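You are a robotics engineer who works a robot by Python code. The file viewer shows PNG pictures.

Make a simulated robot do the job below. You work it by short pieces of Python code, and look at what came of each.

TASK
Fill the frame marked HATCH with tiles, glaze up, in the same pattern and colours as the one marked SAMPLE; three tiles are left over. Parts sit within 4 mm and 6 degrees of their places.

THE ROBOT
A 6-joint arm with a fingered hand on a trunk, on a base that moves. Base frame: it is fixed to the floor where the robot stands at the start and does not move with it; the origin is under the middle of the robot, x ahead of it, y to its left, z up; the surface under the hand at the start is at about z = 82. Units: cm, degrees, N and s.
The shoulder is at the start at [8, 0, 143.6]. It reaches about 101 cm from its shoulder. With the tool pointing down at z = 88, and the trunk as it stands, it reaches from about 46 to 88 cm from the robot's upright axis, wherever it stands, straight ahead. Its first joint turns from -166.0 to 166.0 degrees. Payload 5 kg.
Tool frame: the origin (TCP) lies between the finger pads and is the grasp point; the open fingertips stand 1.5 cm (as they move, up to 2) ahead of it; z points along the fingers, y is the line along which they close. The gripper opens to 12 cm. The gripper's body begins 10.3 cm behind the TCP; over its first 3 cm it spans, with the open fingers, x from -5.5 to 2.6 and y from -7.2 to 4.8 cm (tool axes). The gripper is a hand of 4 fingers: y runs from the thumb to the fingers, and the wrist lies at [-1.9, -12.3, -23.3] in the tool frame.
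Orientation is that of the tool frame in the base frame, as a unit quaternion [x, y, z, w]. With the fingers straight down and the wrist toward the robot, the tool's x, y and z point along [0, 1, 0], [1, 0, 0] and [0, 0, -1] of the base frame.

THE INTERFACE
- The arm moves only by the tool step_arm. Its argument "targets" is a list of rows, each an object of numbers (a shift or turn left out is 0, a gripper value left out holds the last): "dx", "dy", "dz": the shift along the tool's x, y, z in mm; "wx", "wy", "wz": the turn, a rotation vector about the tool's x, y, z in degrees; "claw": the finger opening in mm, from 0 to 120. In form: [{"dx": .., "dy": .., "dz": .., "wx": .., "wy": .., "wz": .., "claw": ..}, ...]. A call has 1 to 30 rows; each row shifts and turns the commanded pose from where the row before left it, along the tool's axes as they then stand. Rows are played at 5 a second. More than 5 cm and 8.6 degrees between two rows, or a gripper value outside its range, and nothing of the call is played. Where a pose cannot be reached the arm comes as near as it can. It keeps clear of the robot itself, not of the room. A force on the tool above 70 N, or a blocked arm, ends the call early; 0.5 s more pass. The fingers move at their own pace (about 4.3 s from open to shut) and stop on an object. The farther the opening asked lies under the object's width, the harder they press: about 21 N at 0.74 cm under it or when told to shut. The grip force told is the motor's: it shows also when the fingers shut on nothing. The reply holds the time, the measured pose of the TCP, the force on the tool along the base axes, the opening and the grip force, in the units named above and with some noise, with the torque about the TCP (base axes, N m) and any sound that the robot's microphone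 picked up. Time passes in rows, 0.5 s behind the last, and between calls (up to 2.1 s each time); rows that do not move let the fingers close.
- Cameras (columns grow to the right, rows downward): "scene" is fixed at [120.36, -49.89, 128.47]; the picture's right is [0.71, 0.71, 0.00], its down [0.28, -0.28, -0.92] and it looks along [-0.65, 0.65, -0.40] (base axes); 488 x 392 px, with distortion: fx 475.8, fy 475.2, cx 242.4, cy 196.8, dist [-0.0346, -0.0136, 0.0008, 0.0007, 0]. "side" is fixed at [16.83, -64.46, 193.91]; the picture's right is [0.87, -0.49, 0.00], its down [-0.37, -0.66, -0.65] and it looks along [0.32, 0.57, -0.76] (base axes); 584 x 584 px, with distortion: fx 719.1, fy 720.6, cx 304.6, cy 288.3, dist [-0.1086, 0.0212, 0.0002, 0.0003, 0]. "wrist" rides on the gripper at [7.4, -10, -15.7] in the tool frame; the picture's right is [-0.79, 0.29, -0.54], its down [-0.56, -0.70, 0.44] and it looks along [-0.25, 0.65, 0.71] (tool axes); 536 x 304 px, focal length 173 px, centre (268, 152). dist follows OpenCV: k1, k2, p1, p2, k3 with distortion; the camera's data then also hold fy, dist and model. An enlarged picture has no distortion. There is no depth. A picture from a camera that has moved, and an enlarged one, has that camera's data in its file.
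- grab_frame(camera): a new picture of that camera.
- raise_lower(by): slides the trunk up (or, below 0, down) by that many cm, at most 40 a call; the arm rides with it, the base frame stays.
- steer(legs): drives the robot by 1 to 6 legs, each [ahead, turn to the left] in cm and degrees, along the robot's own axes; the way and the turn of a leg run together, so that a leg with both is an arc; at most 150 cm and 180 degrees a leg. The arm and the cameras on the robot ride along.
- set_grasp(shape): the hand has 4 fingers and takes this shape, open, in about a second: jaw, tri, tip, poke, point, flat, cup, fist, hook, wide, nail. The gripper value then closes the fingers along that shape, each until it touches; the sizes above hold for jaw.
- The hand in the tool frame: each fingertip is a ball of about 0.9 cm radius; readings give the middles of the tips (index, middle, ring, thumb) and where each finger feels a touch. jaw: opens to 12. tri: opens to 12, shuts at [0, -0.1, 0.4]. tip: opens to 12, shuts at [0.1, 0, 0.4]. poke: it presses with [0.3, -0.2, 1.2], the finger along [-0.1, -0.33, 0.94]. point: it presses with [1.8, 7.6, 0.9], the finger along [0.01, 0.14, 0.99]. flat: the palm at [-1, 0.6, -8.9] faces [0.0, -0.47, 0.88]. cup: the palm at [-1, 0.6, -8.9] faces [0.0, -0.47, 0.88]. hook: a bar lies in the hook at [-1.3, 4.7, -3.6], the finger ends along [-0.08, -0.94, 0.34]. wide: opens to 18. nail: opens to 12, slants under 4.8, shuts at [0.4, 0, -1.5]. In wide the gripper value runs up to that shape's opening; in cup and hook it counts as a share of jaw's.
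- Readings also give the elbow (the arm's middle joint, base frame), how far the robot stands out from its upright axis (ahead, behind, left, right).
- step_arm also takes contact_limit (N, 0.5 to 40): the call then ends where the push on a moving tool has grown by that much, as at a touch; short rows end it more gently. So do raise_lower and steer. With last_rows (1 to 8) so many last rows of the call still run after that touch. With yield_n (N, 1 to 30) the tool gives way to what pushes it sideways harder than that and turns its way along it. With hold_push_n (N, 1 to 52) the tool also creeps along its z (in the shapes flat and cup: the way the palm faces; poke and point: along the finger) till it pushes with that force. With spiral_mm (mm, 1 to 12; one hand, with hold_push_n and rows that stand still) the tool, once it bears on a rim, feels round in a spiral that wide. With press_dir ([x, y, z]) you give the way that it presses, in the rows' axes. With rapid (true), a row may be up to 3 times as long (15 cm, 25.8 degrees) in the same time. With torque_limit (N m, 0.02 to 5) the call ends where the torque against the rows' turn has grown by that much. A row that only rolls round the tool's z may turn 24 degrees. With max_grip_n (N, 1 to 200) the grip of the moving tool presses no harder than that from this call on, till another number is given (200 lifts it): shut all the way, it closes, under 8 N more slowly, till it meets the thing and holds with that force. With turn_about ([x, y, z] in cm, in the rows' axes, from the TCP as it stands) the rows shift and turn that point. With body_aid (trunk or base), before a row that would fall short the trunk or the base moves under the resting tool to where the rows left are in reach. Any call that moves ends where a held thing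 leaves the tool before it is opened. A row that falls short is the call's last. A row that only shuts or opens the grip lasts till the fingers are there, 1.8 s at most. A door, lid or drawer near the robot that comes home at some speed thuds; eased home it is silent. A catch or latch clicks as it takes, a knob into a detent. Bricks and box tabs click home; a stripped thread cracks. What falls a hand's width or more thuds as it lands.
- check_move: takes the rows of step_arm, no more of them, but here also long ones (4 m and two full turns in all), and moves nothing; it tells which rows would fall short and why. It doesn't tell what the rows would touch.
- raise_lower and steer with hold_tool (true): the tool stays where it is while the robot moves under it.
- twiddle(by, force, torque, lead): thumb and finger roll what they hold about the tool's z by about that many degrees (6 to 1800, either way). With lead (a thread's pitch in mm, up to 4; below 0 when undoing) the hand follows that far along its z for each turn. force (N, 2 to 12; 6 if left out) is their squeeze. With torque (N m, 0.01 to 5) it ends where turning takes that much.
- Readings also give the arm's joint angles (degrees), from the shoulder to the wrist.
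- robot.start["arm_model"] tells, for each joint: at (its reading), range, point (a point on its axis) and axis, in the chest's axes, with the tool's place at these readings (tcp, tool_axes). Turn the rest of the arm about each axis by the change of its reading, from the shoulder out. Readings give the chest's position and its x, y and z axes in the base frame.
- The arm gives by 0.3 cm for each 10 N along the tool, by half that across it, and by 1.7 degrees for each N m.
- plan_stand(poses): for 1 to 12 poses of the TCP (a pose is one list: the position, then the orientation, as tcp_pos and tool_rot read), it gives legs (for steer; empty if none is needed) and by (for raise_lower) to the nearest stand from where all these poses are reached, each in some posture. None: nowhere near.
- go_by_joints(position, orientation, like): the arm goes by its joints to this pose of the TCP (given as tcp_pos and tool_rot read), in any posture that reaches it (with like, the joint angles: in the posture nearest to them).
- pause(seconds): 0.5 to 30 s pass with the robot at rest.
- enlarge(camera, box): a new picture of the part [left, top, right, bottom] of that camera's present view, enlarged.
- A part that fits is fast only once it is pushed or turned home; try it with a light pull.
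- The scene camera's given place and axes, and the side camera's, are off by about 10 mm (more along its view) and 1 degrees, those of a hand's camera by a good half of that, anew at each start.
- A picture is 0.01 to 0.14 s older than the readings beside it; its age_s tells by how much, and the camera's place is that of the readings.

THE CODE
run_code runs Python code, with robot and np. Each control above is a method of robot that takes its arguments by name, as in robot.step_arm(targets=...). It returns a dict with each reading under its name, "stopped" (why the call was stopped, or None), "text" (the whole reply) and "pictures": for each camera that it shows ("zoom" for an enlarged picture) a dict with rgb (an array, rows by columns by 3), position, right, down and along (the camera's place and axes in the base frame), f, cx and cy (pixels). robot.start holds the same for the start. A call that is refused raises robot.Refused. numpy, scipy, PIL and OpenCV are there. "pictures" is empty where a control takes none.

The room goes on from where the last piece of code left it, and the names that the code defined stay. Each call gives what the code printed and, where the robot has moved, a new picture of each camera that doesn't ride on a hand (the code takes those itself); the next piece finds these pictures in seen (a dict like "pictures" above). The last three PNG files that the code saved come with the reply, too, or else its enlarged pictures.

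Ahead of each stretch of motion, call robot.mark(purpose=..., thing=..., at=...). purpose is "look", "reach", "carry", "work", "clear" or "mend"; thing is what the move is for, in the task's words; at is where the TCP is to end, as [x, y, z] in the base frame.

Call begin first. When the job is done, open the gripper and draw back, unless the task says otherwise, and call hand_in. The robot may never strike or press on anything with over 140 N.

Request:
begin()

```text
The code runs in /workdir/runs/start0.
clock: 0.0
tcp_pos: [63.76, 32.54, 113.79]
tool_rot: [0.707, 0.708, 0.0, 0.0]
wrist_force: [-0.3, -0.2, 0.9]
ft_torque: [0.02, 0.0, 0.01]
width: 11.96
gripper_force: 0.0
shape: jaw
fingertips: [[0.78, 6.75, 0.35], [-1.46, 6.93, 0.5], [-3.6, 6.91, -0.07], [-0.02, -6.92, 0.16]]
joint angles: [-35.3, 37.8, 0.0, 101.6, -21.3, -106.7, 23.1]
elbow: [30.79, 16.21, 113.51]
trunk travel left (down, up): [-71.5, 12.5]
robot x, y, heading: [-0.15, 0.08, -0.1]
stands out: [72.8, 29.6, 41.7, 33.8]
chest position: [-0.02, -0.04, 143.53]
chest axes: [[1.0, 0.0, -0.0001], [0.0, 1.0, -0.0001], [0.0001, 0.0001, 1.0]]
at 0 s; pictures: scene, side
```

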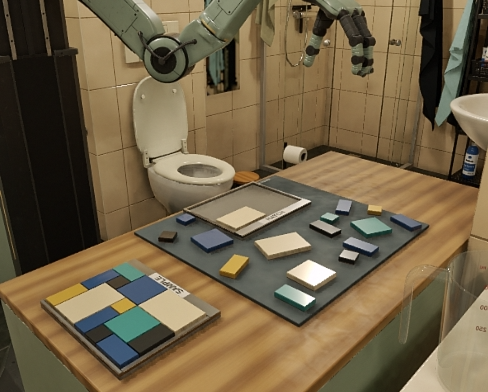

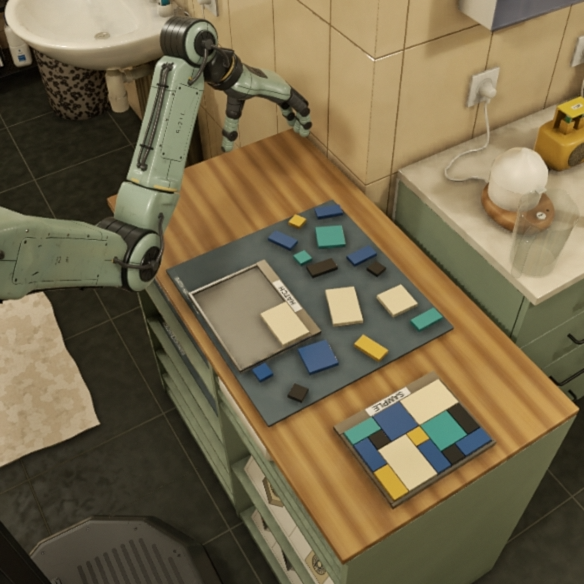

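```python
from PIL import Image
print(robot.start.keys())
for k,v in robot.start['pictures'].items():
    print(k,{a:b for a,b in v.items() if a!='rgb'})
print(robot.start['arm_model'])
Z={}
Z['sample']=robot.enlarge(camera='side',box=[325,355,505,515])['pictures']['zoom']
Z['hatch']=robot.enlarge(camera='side',box=[170,245,335,410])['pictures']['zoom']
Z['loose']=robot.enlarge(camera='side',box=[255,190,455,390])['pictures']['zoom']
for k,v in Z.items():
    print(k,v['rgb'].shape,{a:b for a,b in v.items() if a!='rgb'})
```

```text
dict_keys(['stopped', 'text', 'clock', 'tcp_pos', 'tool_rot', 'wrist_force', 'ft_torque', 'width', 'gripper_force', 'shape', 'fingertips', 'joint angles', 'elbow', 'trunk travel left (down, up)', 'robot x, y, heading', 'stands out', 'chest position', 'chest axes', 'pictures', 'arm_model'])
scene {'position': array([120.36, -49.89, 128.47]), 'right': array([0.7082, 0.706 , 0.    ]), 'down': array([ 0.2813, -0.2822, -0.9172]), 'along': array([-0.6476,  0.6495, -0.3984]), 'f': 475.8, 'cx': 242.4, 'cy': 196.8, 'fy': 475.2, 'dist': array([-0.0346, -0.0136,  0.0008,  0.0007,  0.    ]), 'model': 'radial', 'age_s': 0.031}
wrist {'position': array([ 53.59,  40.  , 129.51]), 'right': array([ 0.289 , -0.7889,  0.5424]), 'down': array([-0.7003, -0.5604, -0.4421]), 'along': array([ 0.6527, -0.2521, -0.7144]), 'f': 173.2, 'cx': 268.0, 'cy': 152.0, 'age_s': 0.034}
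side {'position': array([ 16.83, -64.46, 193.91]), 'right': array([ 0.8717, -0.4901,  0.    ]), 'down': array([-0.3714, -0.6605, -0.6525]), 'along': array([ 0.3198,  0.5688, -0.7578]), 'f': 719.1, 'cx': 304.6, 'cy': 288.3, 'fy': 720.6, 'dist': array([-0.1086,  0.0212,  0.0002,  0.0003,  0.    ]), 'model': 'radial', 'age_s': 0.044}
{'at': [-35.26, 37.81, 0.0, 101.65, -21.26, -106.71, 23.07], 'range': [[-164.0, 164.0], [-66.0, 124.0], [0.0, 0.0], [2.0, 147.0], [-164.0, 164.0], [-115.0, 115.0], [-172.0, 172.0]], 'point': [[7.99, -0.02, 10.51], [7.99, -0.02, 0.01], [14.1, 4.31, -9.64], [30.87, 16.16, -29.78], [39.04, 21.94, -24.03], [51.3, 30.61, -6.46], [55.52, 30.62, -12.05]], 'axis': [[0.0001, 0.0001, -1.0], [0.5774, -0.8165, 0.0], [0.0, 0.0, 0.0], [0.5774, -0.8165, 0.0], [0.5306, 0.3752, 0.76], [0.3131, -0.92, 0.2356], [0.6018, 0.0003, -0.7987]], 'slides': [False, False, False, False, False, False, False], 'tcp': [63.6, 32.57, -29.76], 'tool_axes': [[-0.0001, 1.0, 0.0003], [1.0, 0.0001, 0.0], [0.0, 0.0003, -1.0]]}
sample (584, 584, 3) {'position': array([ 16.83, -64.46, 193.91]), 'right': array([ 0.8717, -0.4901,  0.    ]), 'down': array([-0.3714, -0.6605, -0.6525]), 'along': array([ 0.3198,  0.5688, -0.7578]), 'f': 2285.5, 'cx': -65.1, 'cy': -180.4, 'age_s': 0.044}
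hatch (584, 584, 3) {'position': array([ 16.83, -64.46, 193.91]), 'right': array([ 0.8717, -0.4901,  0.    ]), 'down': array([-0.3714, -0.6605, -0.6525]), 'along': array([ 0.3198,  0.5688, -0.7578]), 'f': 2529.8, 'cx': 476.8, 'cy': 153.1, 'age_s': 0.044}
loose (584, 584, 3) {'position': array([ 16.83, -64.46, 193.91]), 'right': array([ 0.8717, -0.4901,  0.    ]), 'down': array([-0.3714, -0.6605, -0.6525]), 'along': array([ 0.3198,  0.5688, -0.7578]), 'f': 2087.7, 'cx': 144.4, 'cy': 287.0, 'age_s': 0.044}
at 0 s; pictures: 002_zoom.png, 003_zoom.png, 004_zoom.png
```

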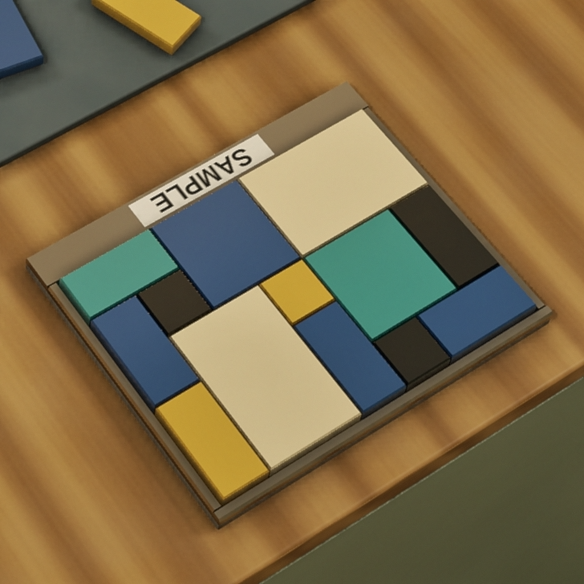

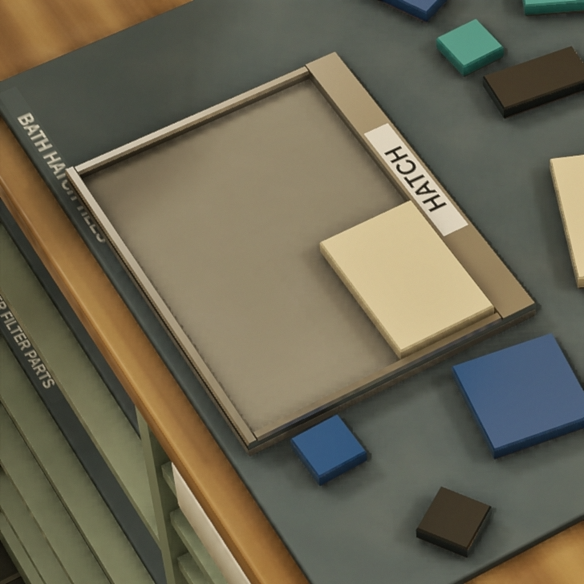

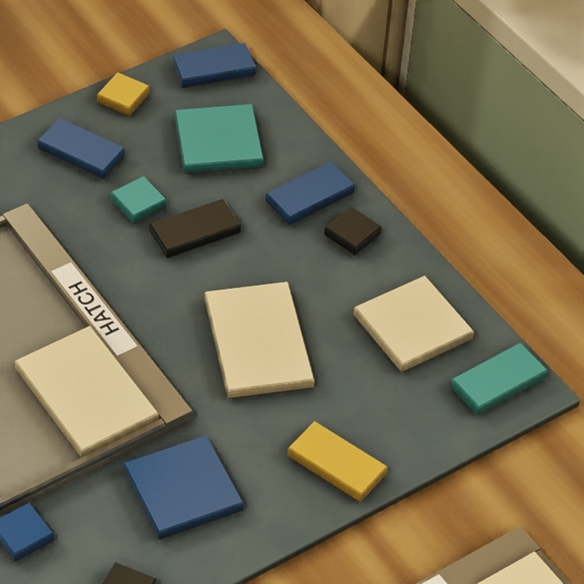

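```python
Z['s_sample']=robot.enlarge(camera='scene',box=[35,235,225,390])['pictures']['zoom']
Z['s_hatch']=robot.enlarge(camera='scene',box=[140,165,330,290])['pictures']['zoom']
Z['s_loose']=robot.enlarge(camera='scene',box=[245,180,435,330])['pictures']['zoom']
for k,v in Z.items():
    print(k,v['rgb'].shape,{a:b for a,b in v.items() if a in('f','cx','cy')})
```

```text
sample (584, 584, 3) {'f': 2285.5, 'cx': -65.1, 'cy': -180.4}
hatch (584, 584, 3) {'f': 2529.8, 'cx': 476.8, 'cy': 153.1}
loose (584, 584, 3) {'f': 2087.7, 'cx': 144.4, 'cy': 287.0}
s_sample (392, 488, 3) {'f': 1180.6, 'cx': 526.7, 'cy': -95.0}
s_hatch (392, 488, 3) {'f': 1218.4, 'cx': 263.1, 'cy': 116.8}
s_loose (392, 488, 3) {'f': 1212.1, 'cx': -6.6, 'cy': 46.1}
at 0 s; pictures: 005_zoom.png, 006_zoom.png, 007_zoom.png
```

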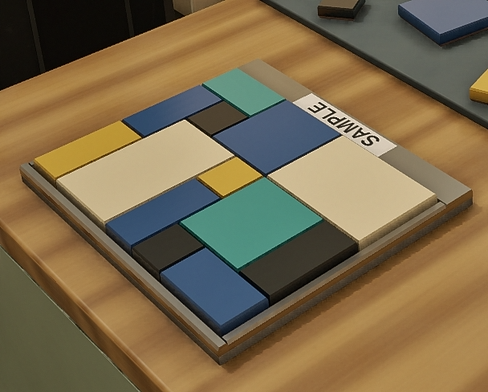

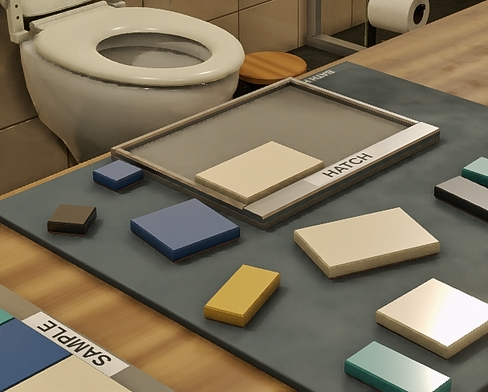

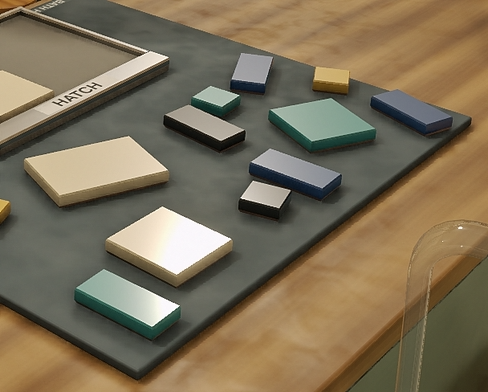

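```python
W0=robot.grab_frame(camera='wrist')['pictures']['wrist']
Image.fromarray(W0['rgb']).resize((1072,608),Image.LANCZOS).save('w0.png')
```

```text
at 0 s; pictures: w0.png
```

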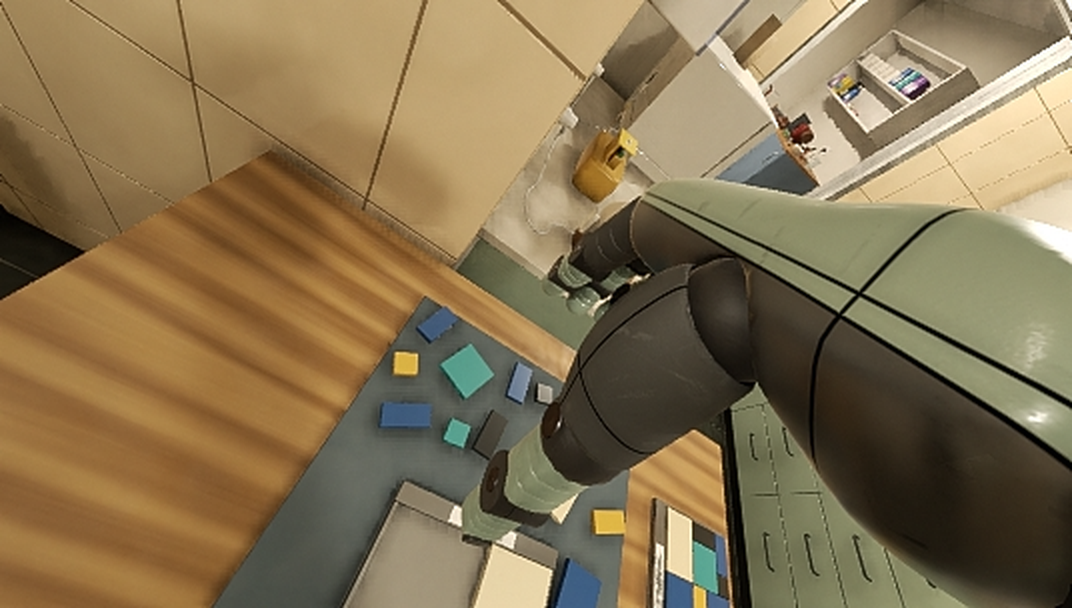

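```python
def zoom(cam,box):
    return robot.enlarge(camera=cam,box=[int(b) for b in box])['pictures']['zoom']
a=zoom('scene',[205,190,285,254]); b=zoom('scene',[85,320,165,384]); c=zoom('side',[245,285,335,375])
Z['a'],Z['b'],Z['c']=a,b,c
for n in 'abc':
    im=Image.fromarray(Z[n]['rgb']); im.resize((im.width*2,im.height*2),Image.LANCZOS).save(n+'.png')
    print({k:v for k,v in Z[n].items() if k in('f','cx','cy')})
```

```text
{'f': 2899.3, 'cx': 228.0, 'cy': 41.8}
{'f': 2844.8, 'cx': 951.7, 'cy': -739.9}
{'f': 4654.6, 'cx': 386.8, 'cy': 21.9}
at 0 s; pictures: a.png, b.png, c.png
```

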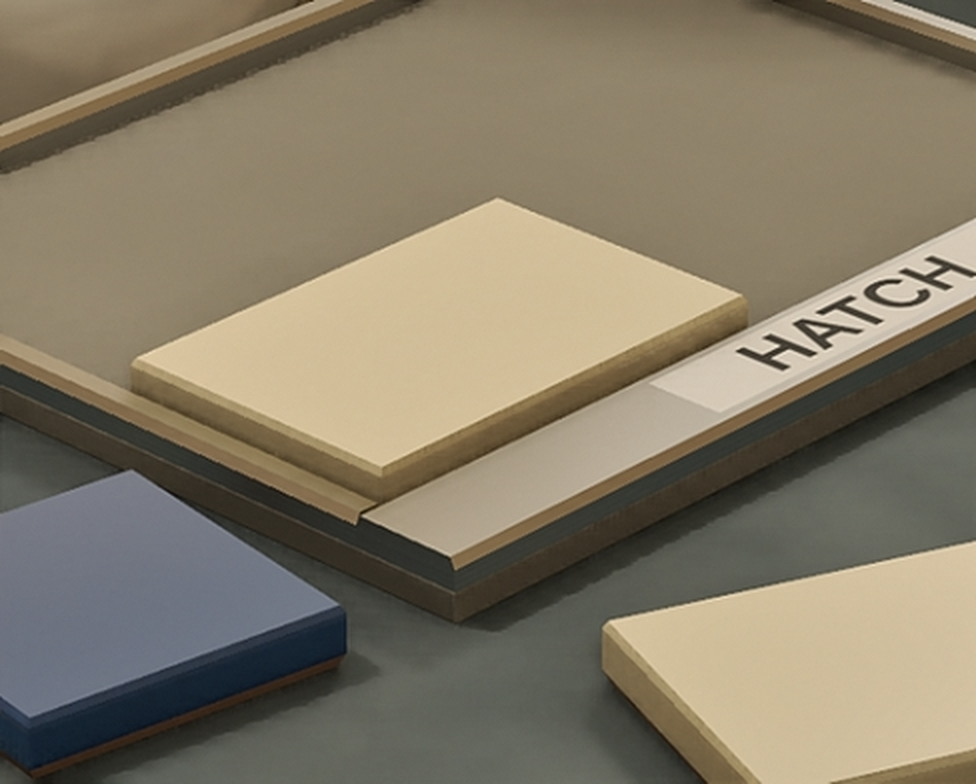

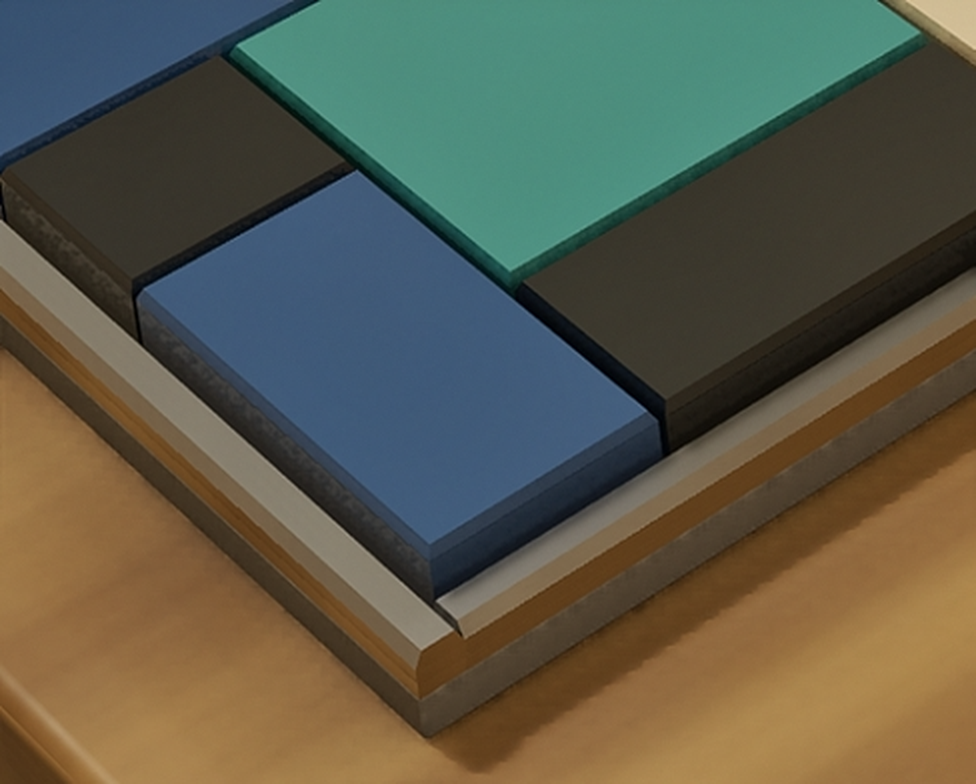

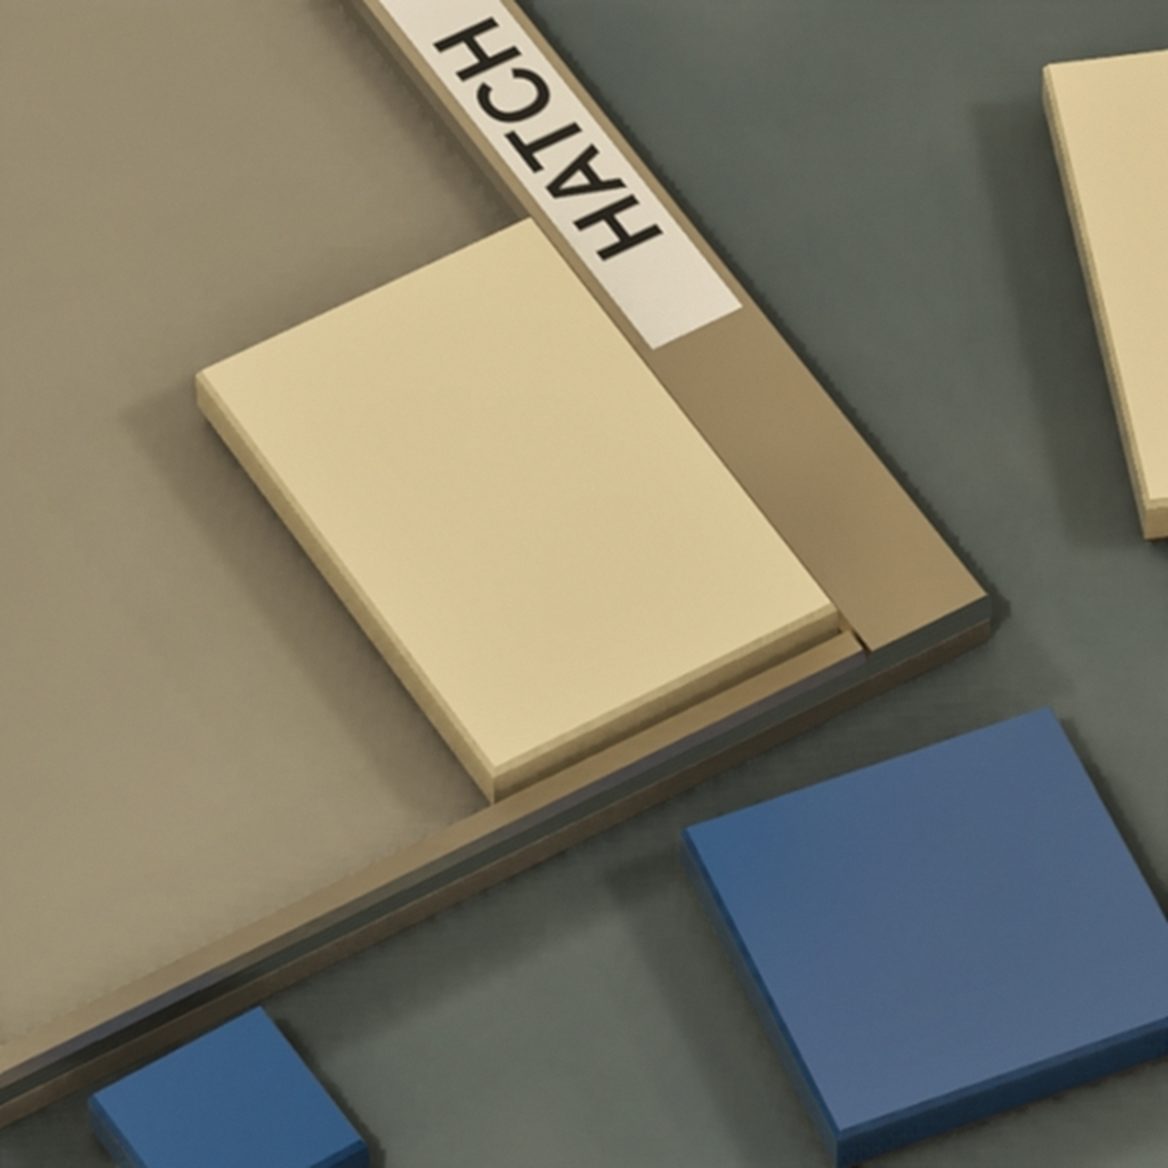

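```python
import cv2, time
from scipy.spatial.transform import Rotation as Rot
from scipy.optimize import least_squares
from scipy import ndimage as ndi
def camR(p):
    M=np.array([p['right'],p['down'],p['along']],float).T
    U,S,Vt=np.linalg.svd(M); return U@Vt   # cam->base
def mosaic(cam,box,scale=5.0):
    base=robot.start['pictures'][cam]; H,W=base['rgb'].shape[:2]
    bw,bh=int(W/scale),int(H/scale)
    F=base['f']*scale
    l,t,r,b=box
    nx=max(1,int(np.ceil((r-l-bw)/(bw*0.88)))+1); ny=max(1,int(np.ceil((b-t-bh)/(bh*0.88)))+1)
    cx=(base['cx']-l)*scale; cy=(base['cy']-t)*scale
    OW,OH=int((r-l)*scale),int((b-t)*scale)
    acc=np.zeros((OH,OW,3),np.float32); wt=np.zeros((OH,OW),np.float32)
    for x in np.linspace(l,max(l,r-bw),nx):
        for y in np.linspace(t,max(t,b-bh),ny):
            x0=min(int(x),W-bw);y0=min(int(y),H-bh)
            p=zoom(cam,[x0,y0,x0+bw,y0+bh]); s=F/p['f']
            A=np.array([[s,0,cx-s*p['cx']],[0,s,cy-s*p['cy']]])
            h,w=p['rgb'].shape[:2]
            m=np.minimum.outer(np.minimum(np.arange(h),h-1-np.arange(h)),np.minimum(np.arange(w),w-1-np.arange(w))).astype(np.float32).clip(0,30)
            mm=cv2.warpAffine(m,A,(OW,OH)); acc+=cv2.warpAffine(p['rgb'].astype(np.float32),A,(OW,OH),flags=cv2.INTER_CUBIC,borderMode=cv2.BORDER_REPLICATE)*mm[...,None]; wt+=mm
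    rgb=(acc/np.maximum(wt,1e-6)[...,None]).clip(0,255).astype(np.uint8)
    return dict(rgb=rgb,f=F,cx=cx,cy=cy,position=p['position'],right=p['right'],down=p['down'],along=p['along'],cam=cam)
t=time.time()
MS=mosaic('side',[160,190,510,520],5.5); MC=mosaic('scene',[30,165,440,392],5.5)
print(time.time()-t)
CAL={'side':(np.array(MS['position']),camR(MS)),'scene':(np.array(MC['position']),camR(MC))}
def campose(p):
    return CAL[p['cam']] if p.get('cam') in CAL else (np.array(p['position']),camR(p))
def proj(p,X,pose=None):
    c,R=pose if pose is not None else campose(p)
    Y=(np.asarray(X,float)-c)@R
    return np.stack([p['f']*Y[...,0]/Y[...,2]+p['cx'],p['f']*Y[...,1]/Y[...,2]+p['cy']],-1)
def back(p,uv,z,pose=None):
    c,R=pose if pose is not None else campose(p)
    uv=np.asarray(uv,float)
    d=np.stack([(uv[...,0]-p['cx'])/p['f'],(uv[...,1]-p['cy'])/p['f'],np.ones(uv.shape[:-1])],-1)@R.T
    return c+d*((z-c[2])/d[...,2])[...,None]
def ortho(p,z,xr,yr,s=15,pose=None):
    xs=xr[1]-np.arange(int((xr[1]-xr[0])*s))/s; ys=yr[1]-np.arange(int((yr[1]-yr[0])*s))/s
    X,Y=np.meshgrid(xs,ys,indexing='ij')
    uv=proj(p,np.stack([X,Y,np.full_like(X,z)],-1),pose).astype(np.float32)
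    return cv2.remap(p['rgb'],uv[...,0],uv[...,1],cv2.INTER_LINEAR)
def grid(im,xr,yr,s,step=5):
    im=im.copy()
    for x in np.arange(np.ceil(xr[0]/step)*step,xr[1],step):
        r=int(round((xr[1]-x)*s)); cv2.line(im,(0,r),(12,r),(255,0,0),1); cv2.putText(im,'%g'%x,(14,r+4),0,0.4,(255,255,255),1)
        for y in np.arange(np.ceil(yr[0]/step)*step,yr[1],step):
            cv2.circle(im,(int(round((yr[1]-y)*s)),r),1,(255,0,0),-1)
    for y in np.arange(np.ceil(yr[0]/step)*step,yr[1],step):
        c=int(round((yr[1]-y)*s)); cv2.line(im,(c,0),(c,12),(255,0,0),1); cv2.putText(im,'%g'%y,(c-8,24),0,0.4,(255,255,255),1)
    return im
xr,yr=(35,90),(-50,30)
Image.fromarray(grid(ortho(MS,83.3,xr,yr),xr,yr,15)).save('o1.png')
Image.fromarray(grid(ortho(MC,83.3,xr,yr),xr,yr,15)).save('o2.png')
```

```text
30.210577487945557
at 0 s; pictures: o1.png, o2.png
```

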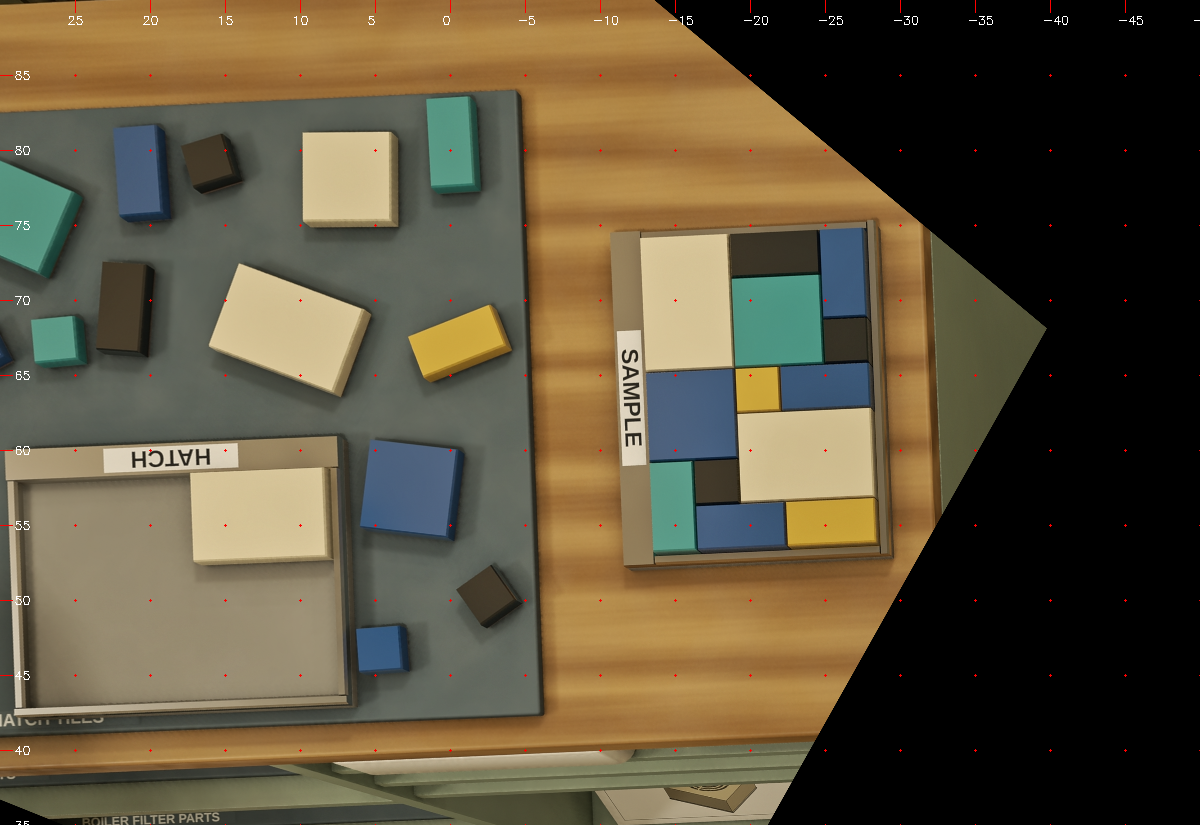

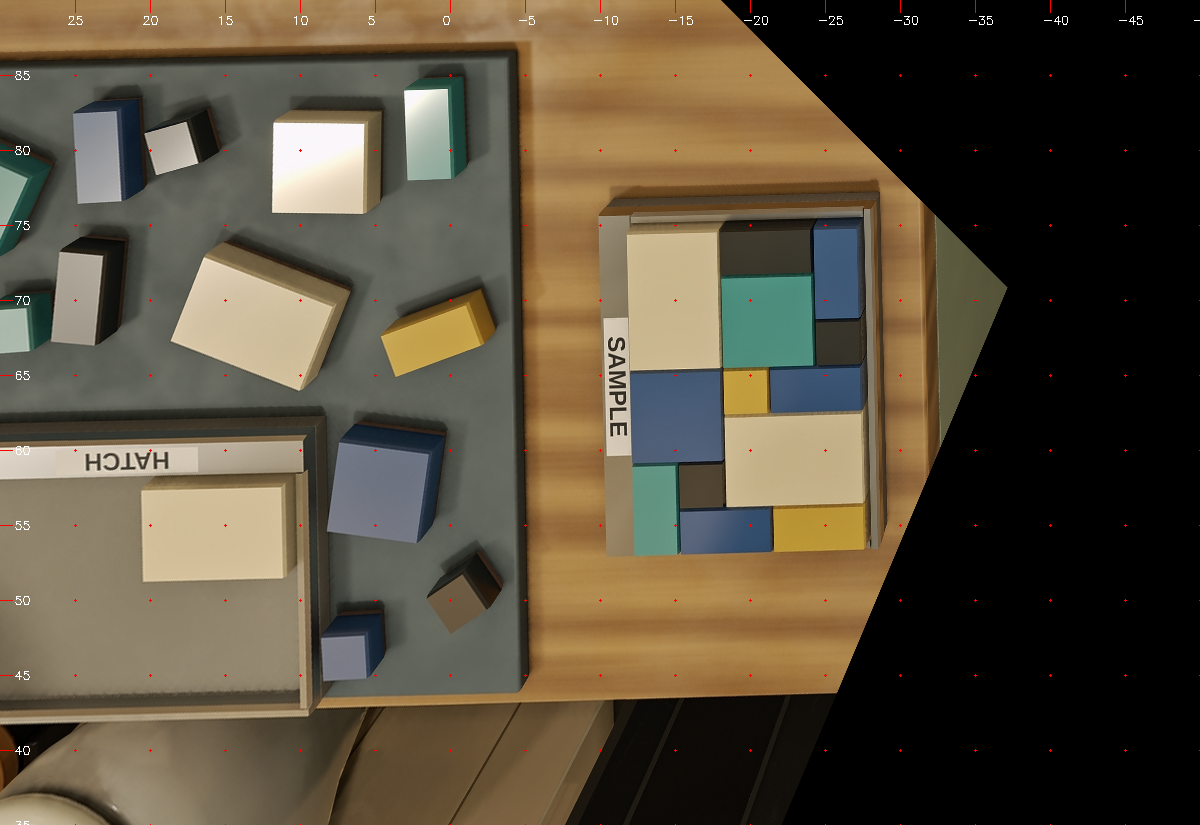

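```python
xr,yr=(38,90),(-10,48)
Image.fromarray(grid(ortho(MS,83.3,xr,yr,20),xr,yr,20)).save('o1.png')
Image.fromarray(grid(ortho(MC,83.3,xr,yr,20),xr,yr,20)).save('o2.png')
WZ=zoom('wrist',[150,140,380,304]); print({k:v for k,v in WZ.items() if k!='rgb'},WZ['rgb'].shape)
MW=mosaic('wrist',[150,140,380,304],5.0); MW['cam']='wrist0'
Image.fromarray(grid(ortho(MW,83.3,xr,yr,20),xr,yr,20)).save('o3.png')
```

```text
{'position': array([ 53.59,  40.  , 129.51]), 'right': array([ 0.289 , -0.7889,  0.5424]), 'down': array([-0.7003, -0.5604, -0.4421]), 'along': array([ 0.6527, -0.2521, -0.7144]), 'f': 321.0, 'cx': 273.6, 'cy': 22.2, 'age_s': 0.034} (304, 536, 3)
at 0 s; pictures: o1.png, o2.png, o3.png
```

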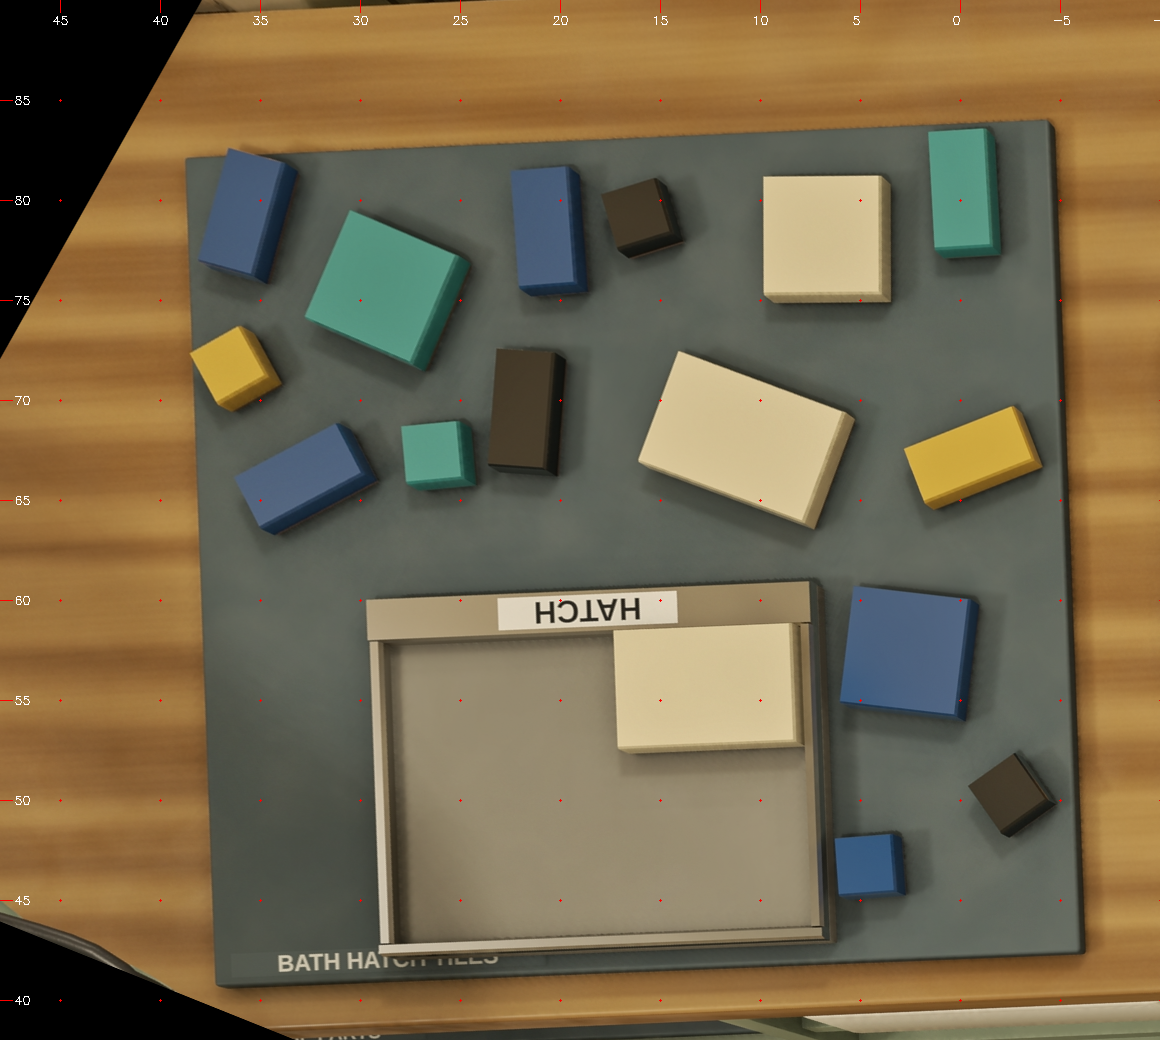

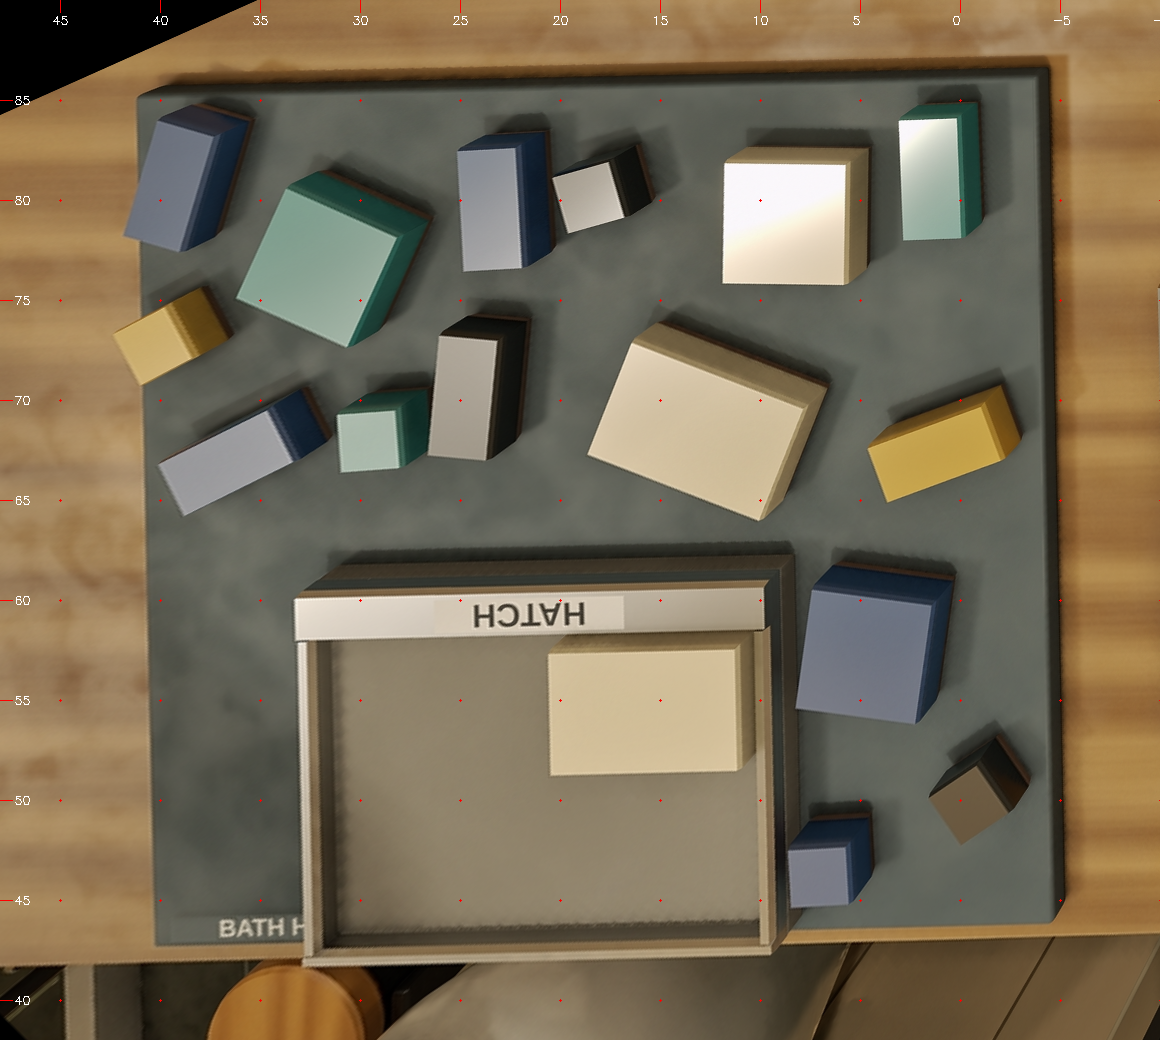

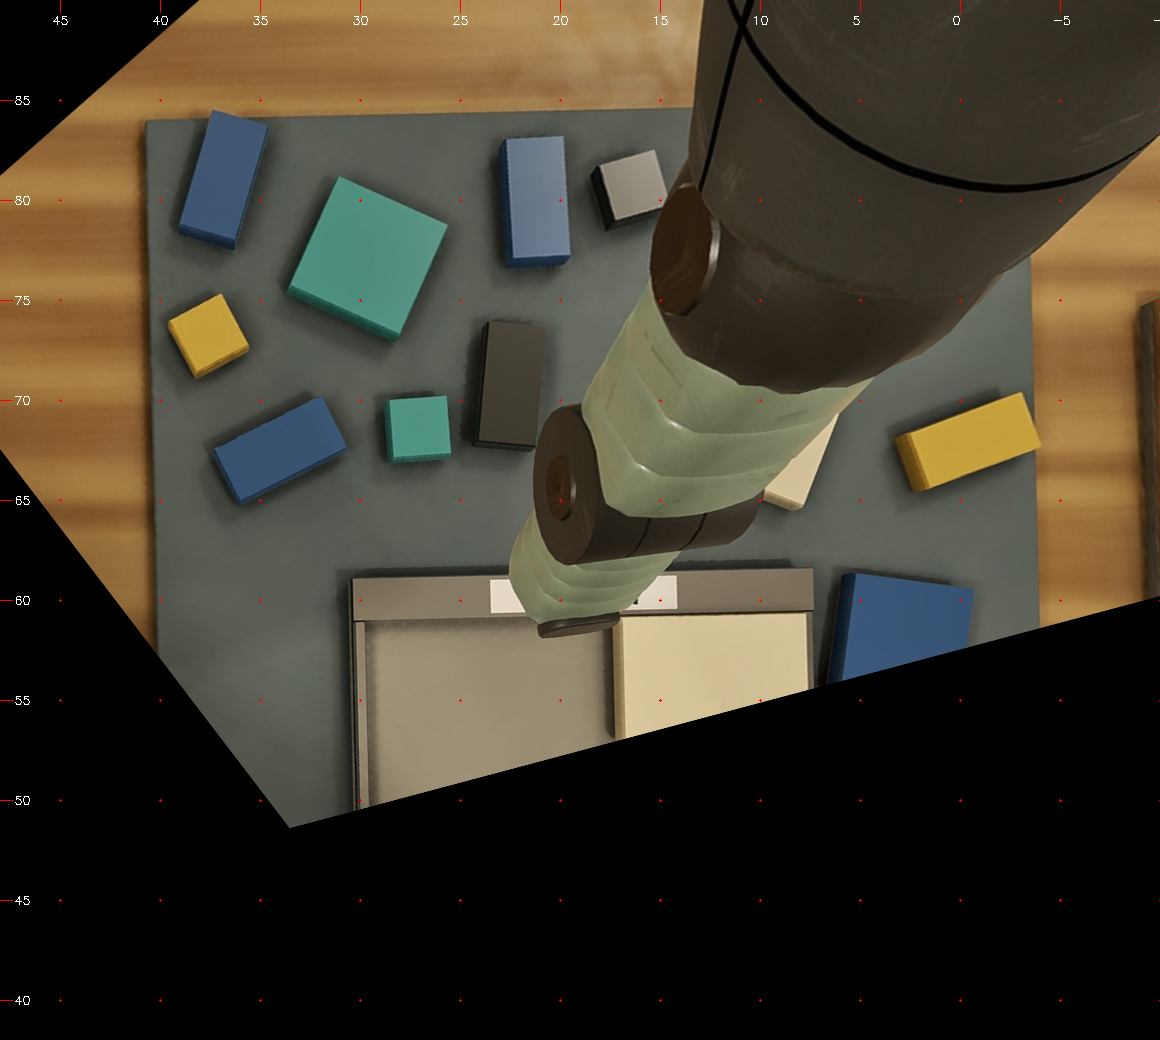

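```python
pk={'side':dict(
bA=[(229,149),(283,162),(254,274),(199,259)],G=[(351,211),(458,256),(413,361),(306,316)],y=[(191,353),(239,326),(265,374),(218,401)],
bB=[(235,477),(337,423),(363,472),(261,526)],xt=[(402,426),(456,422),(461,476),(406,481)],K=[(497,349),(552,351),(544,466),(489,462)],
bC=[(512,169),(567,166),(574,281),(519,284)],kA=[(603,193),(655,178),(670,230),(617,246)],xc=[(764,177),(878,176),(878,291),(764,292)],
T=[(929,132),(985,128),(991,243),(935,246)],D=[(679,351),(842,411),(802,518),(639,458)],Y=[(905,449),(1012,406),(1032,457),(925,499)],
B=[(854,586),(969,599),(955,713),(841,700)],kB=[(969,786),(1014,754),(1046,798),(1001,830)],xb=[(836,837),(890,833),(894,888),(839,891)],C=[(614,631),(789,624),(793,739),(618,746)]),
'scene':dict(
bA=[(158,120),(213,135),(181,251),(124,235)],G=[(286,189),(396,237),(347,346),(237,298)],y=[(113,334),(164,307),(191,357),(141,384)],
bB=[(159,465),(266,411),(292,461),(185,515)],xt=[(337,415),(395,411),(399,467),(341,471)],K=[(440,336),(497,341),(486,460),(429,455)],
bC=[(458,151),(515,148),(522,267),(464,270)],kA=[(553,179),(608,162),(624,217),(569,233)],xc=[(725,164),(845,165),(843,284),(723,283)],
T=[(899,120),(957,118),(961,237),(903,239)],D=[(632,342),(803,407),(759,520),(588,455)],Y=[(868,448),(983,404),(1003,458),(888,501)],
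B=[(812,589),(932,604),(916,723),(796,708)],kB=[(929,797),(977,764),(1009,811),(961,843)],xb=[(788,850),(846,847),(849,904),(791,907)],C=[(549,654),(734,649),(736,770),(551,775)]),
'wrist0':dict(
bA=[(213,110),(268,125),(237,239),(182,224)],G=[(340,177),(447,224),(400,331),(292,284)],y=[(172,320),(221,294),(247,343),(198,369)],
bB=[(217,449),(321,397),(346,446),(242,498)],xt=[(390,399),(446,396),(450,452),(394,455)],K=[(489,321),(545,324),(536,442),(480,438)],
bC=[(507,139),(563,136),(569,254),(513,257)],Y=[(908,435),(1021,393),(1041,446),(928,488)])}
# cells along tile x , y
DIM=dict(bA=(2,1),G=(2,2),y=(1,1),bB=(1,2),xt=(1,1),K=(2,1),bC=(2,1),kA=(1,1),xc=(2,2),T=(2,1),D=(2,3),Y=(1,2),B=(2,2),kB=(1,1),xb=(1,1),C=(2,3),S=(7,5))
PIC={'side':MS,'scene':MC,'wrist0':MW}
NOM={k:(np.array(p['position']),camR(p)) for k,p in PIC.items()}
obs={c:{n:proj(PIC[c],np.array([[90-r/20,48-q/20,83.3] for q,r in v]),NOM[c]) for n,v in d.items()} for c,d in pk.items()}
obs['side']['S']=proj(MS,np.array([[90-r/15,30-q/15,83.3] for q,r in [(641,238),(862,229),(875,540),(653,549)]]),NOM['side'])
obs['scene']['S']=proj(MC,np.array([[90-r/15,30-q/15,83.3] for q,r in [(628,233),(857,228),(864,550),(634,555)]]),NOM['scene'])
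SG=np.array([[1,1],[1,-1],[-1,-1],[-1,1]])
def R2(a):
    a=np.radians(a); return np.array([[np.cos(a),-np.sin(a)],[np.sin(a),np.cos(a)]])
def rect(x,y,a,hx,hy,z):
    return np.c_[(SG*[hx,hy])@R2(a).T+[x,y],np.full(4,z)]
names=list(DIM)
t0=[]
for n in names:
    q=back(MS,obs['side'][n],83.3,NOM['side']); c=q.mean(0); d=q[0]+q[1]-q[2]-q[3]
    t0+=[c[0],c[1],np.degrees(np.arctan2(d[1],d[0]))]
cams=['side','scene','wrist0']
def unpack(v):
    P={c:(NOM[c][0]+v[6*i:6*i+3],Rot.from_rotvec(np.radians(v[6*i+3:6*i+6])).as_matrix()@NOM[c][1]) for i,c in enumerate(cams)}
    return P,v[18:23],v[23:].reshape(-1,3)
def res(v):
    P,(zt,zc,zs,pitch,g),T=unpack(v); r=[]
    for c in cams:
        for n,uv in obs[c].items():
            t=T[names.index(n)]; X=rect(*t,(DIM[n][0]*pitch-g)/2,(DIM[n][1]*pitch-g)/2,{'C':zc,'S':zs}.get(n,zt))
            r.append(((back(PIC[c],uv,X[0,2],P[c])-X)[:,:2]/0.04).ravel())
    r.append(v[:12]/np.tile([.8,.8,.8,.7,.7,.7],2)); r.append(v[12:18]/np.array([.45]*3+[.4]*3))
    return np.concatenate(r)
s=least_squares(res,np.r_[np.zeros(18),83.3,83.7,83.3,3,.25,t0])
print(np.round(s.x[:18].reshape(3,6),2),np.round(s.x[18:23],3),np.std(s.fun))
print('sd',np.round(np.sqrt(np.diag(np.linalg.inv(s.jac.T@s.jac)))[:26],2))
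for n,t in zip(names,s.x[23:].reshape(-1,3)): print(n,np.round(t,2))
BA0=s.x.copy()
a=zoom('scene',[285,5,385,85]); b=zoom('side',[205,55,325,160]); c=zoom('wrist',[200,100,400,290])
H0={'scene':a,'side':b,'wrist':c}
for n,p in H0.items():
    im=Image.fromarray(p['rgb']); im.resize((im.width*2,im.height*2),Image.LANCZOS).save(n+'.png')
```

```text
[[-0.36  0.07  0.21  0.6  -0.2  -0.8 ]
 [-0.62  1.22 -0.2  -0.35  0.09  0.42]
 [ 0.31 -0.41 -0.    0.01 -0.15  0.19]] [84.521 85.108 84.317  3.011  0.265] 0.7678647807382897
sd [0.53 0.56 0.49 0.08 0.08 0.24 0.54 0.52 0.37 0.03 0.04 0.24 0.39 0.41
 0.36 0.11 0.18 0.24 0.49 0.49 0.49 0.02 0.01 0.41 0.42 0.32]
bA [ 81.04  36.5  -15.38]
G [ 77.14  29.45 -23.74]
y [73.38 37.25 28.39]
bB [67.74 33.73 26.97]
xt [68.8  27.    3.92]
K [70.92 22.49 -4.55]
bC [80.   21.26  3.03]
kA [80.55 16.56 15.89]
xc [79.28  7.25 -0.58]
T [81.48  0.26  2.28]
D [ 69.31  11.42 -21.05]
Y [ 6.82e+01 -3.00e-02  2.07e+01]
B [58.43  3.3  -7.37]
kB [51.25 -1.77 34.65]
xb [47.8   5.43  2.96]
C [56.61 13.03  1.35]
S [ 64.63 -20.04   1.45]
at 0 s; pictures: scene.png, side.png, wrist.png
```

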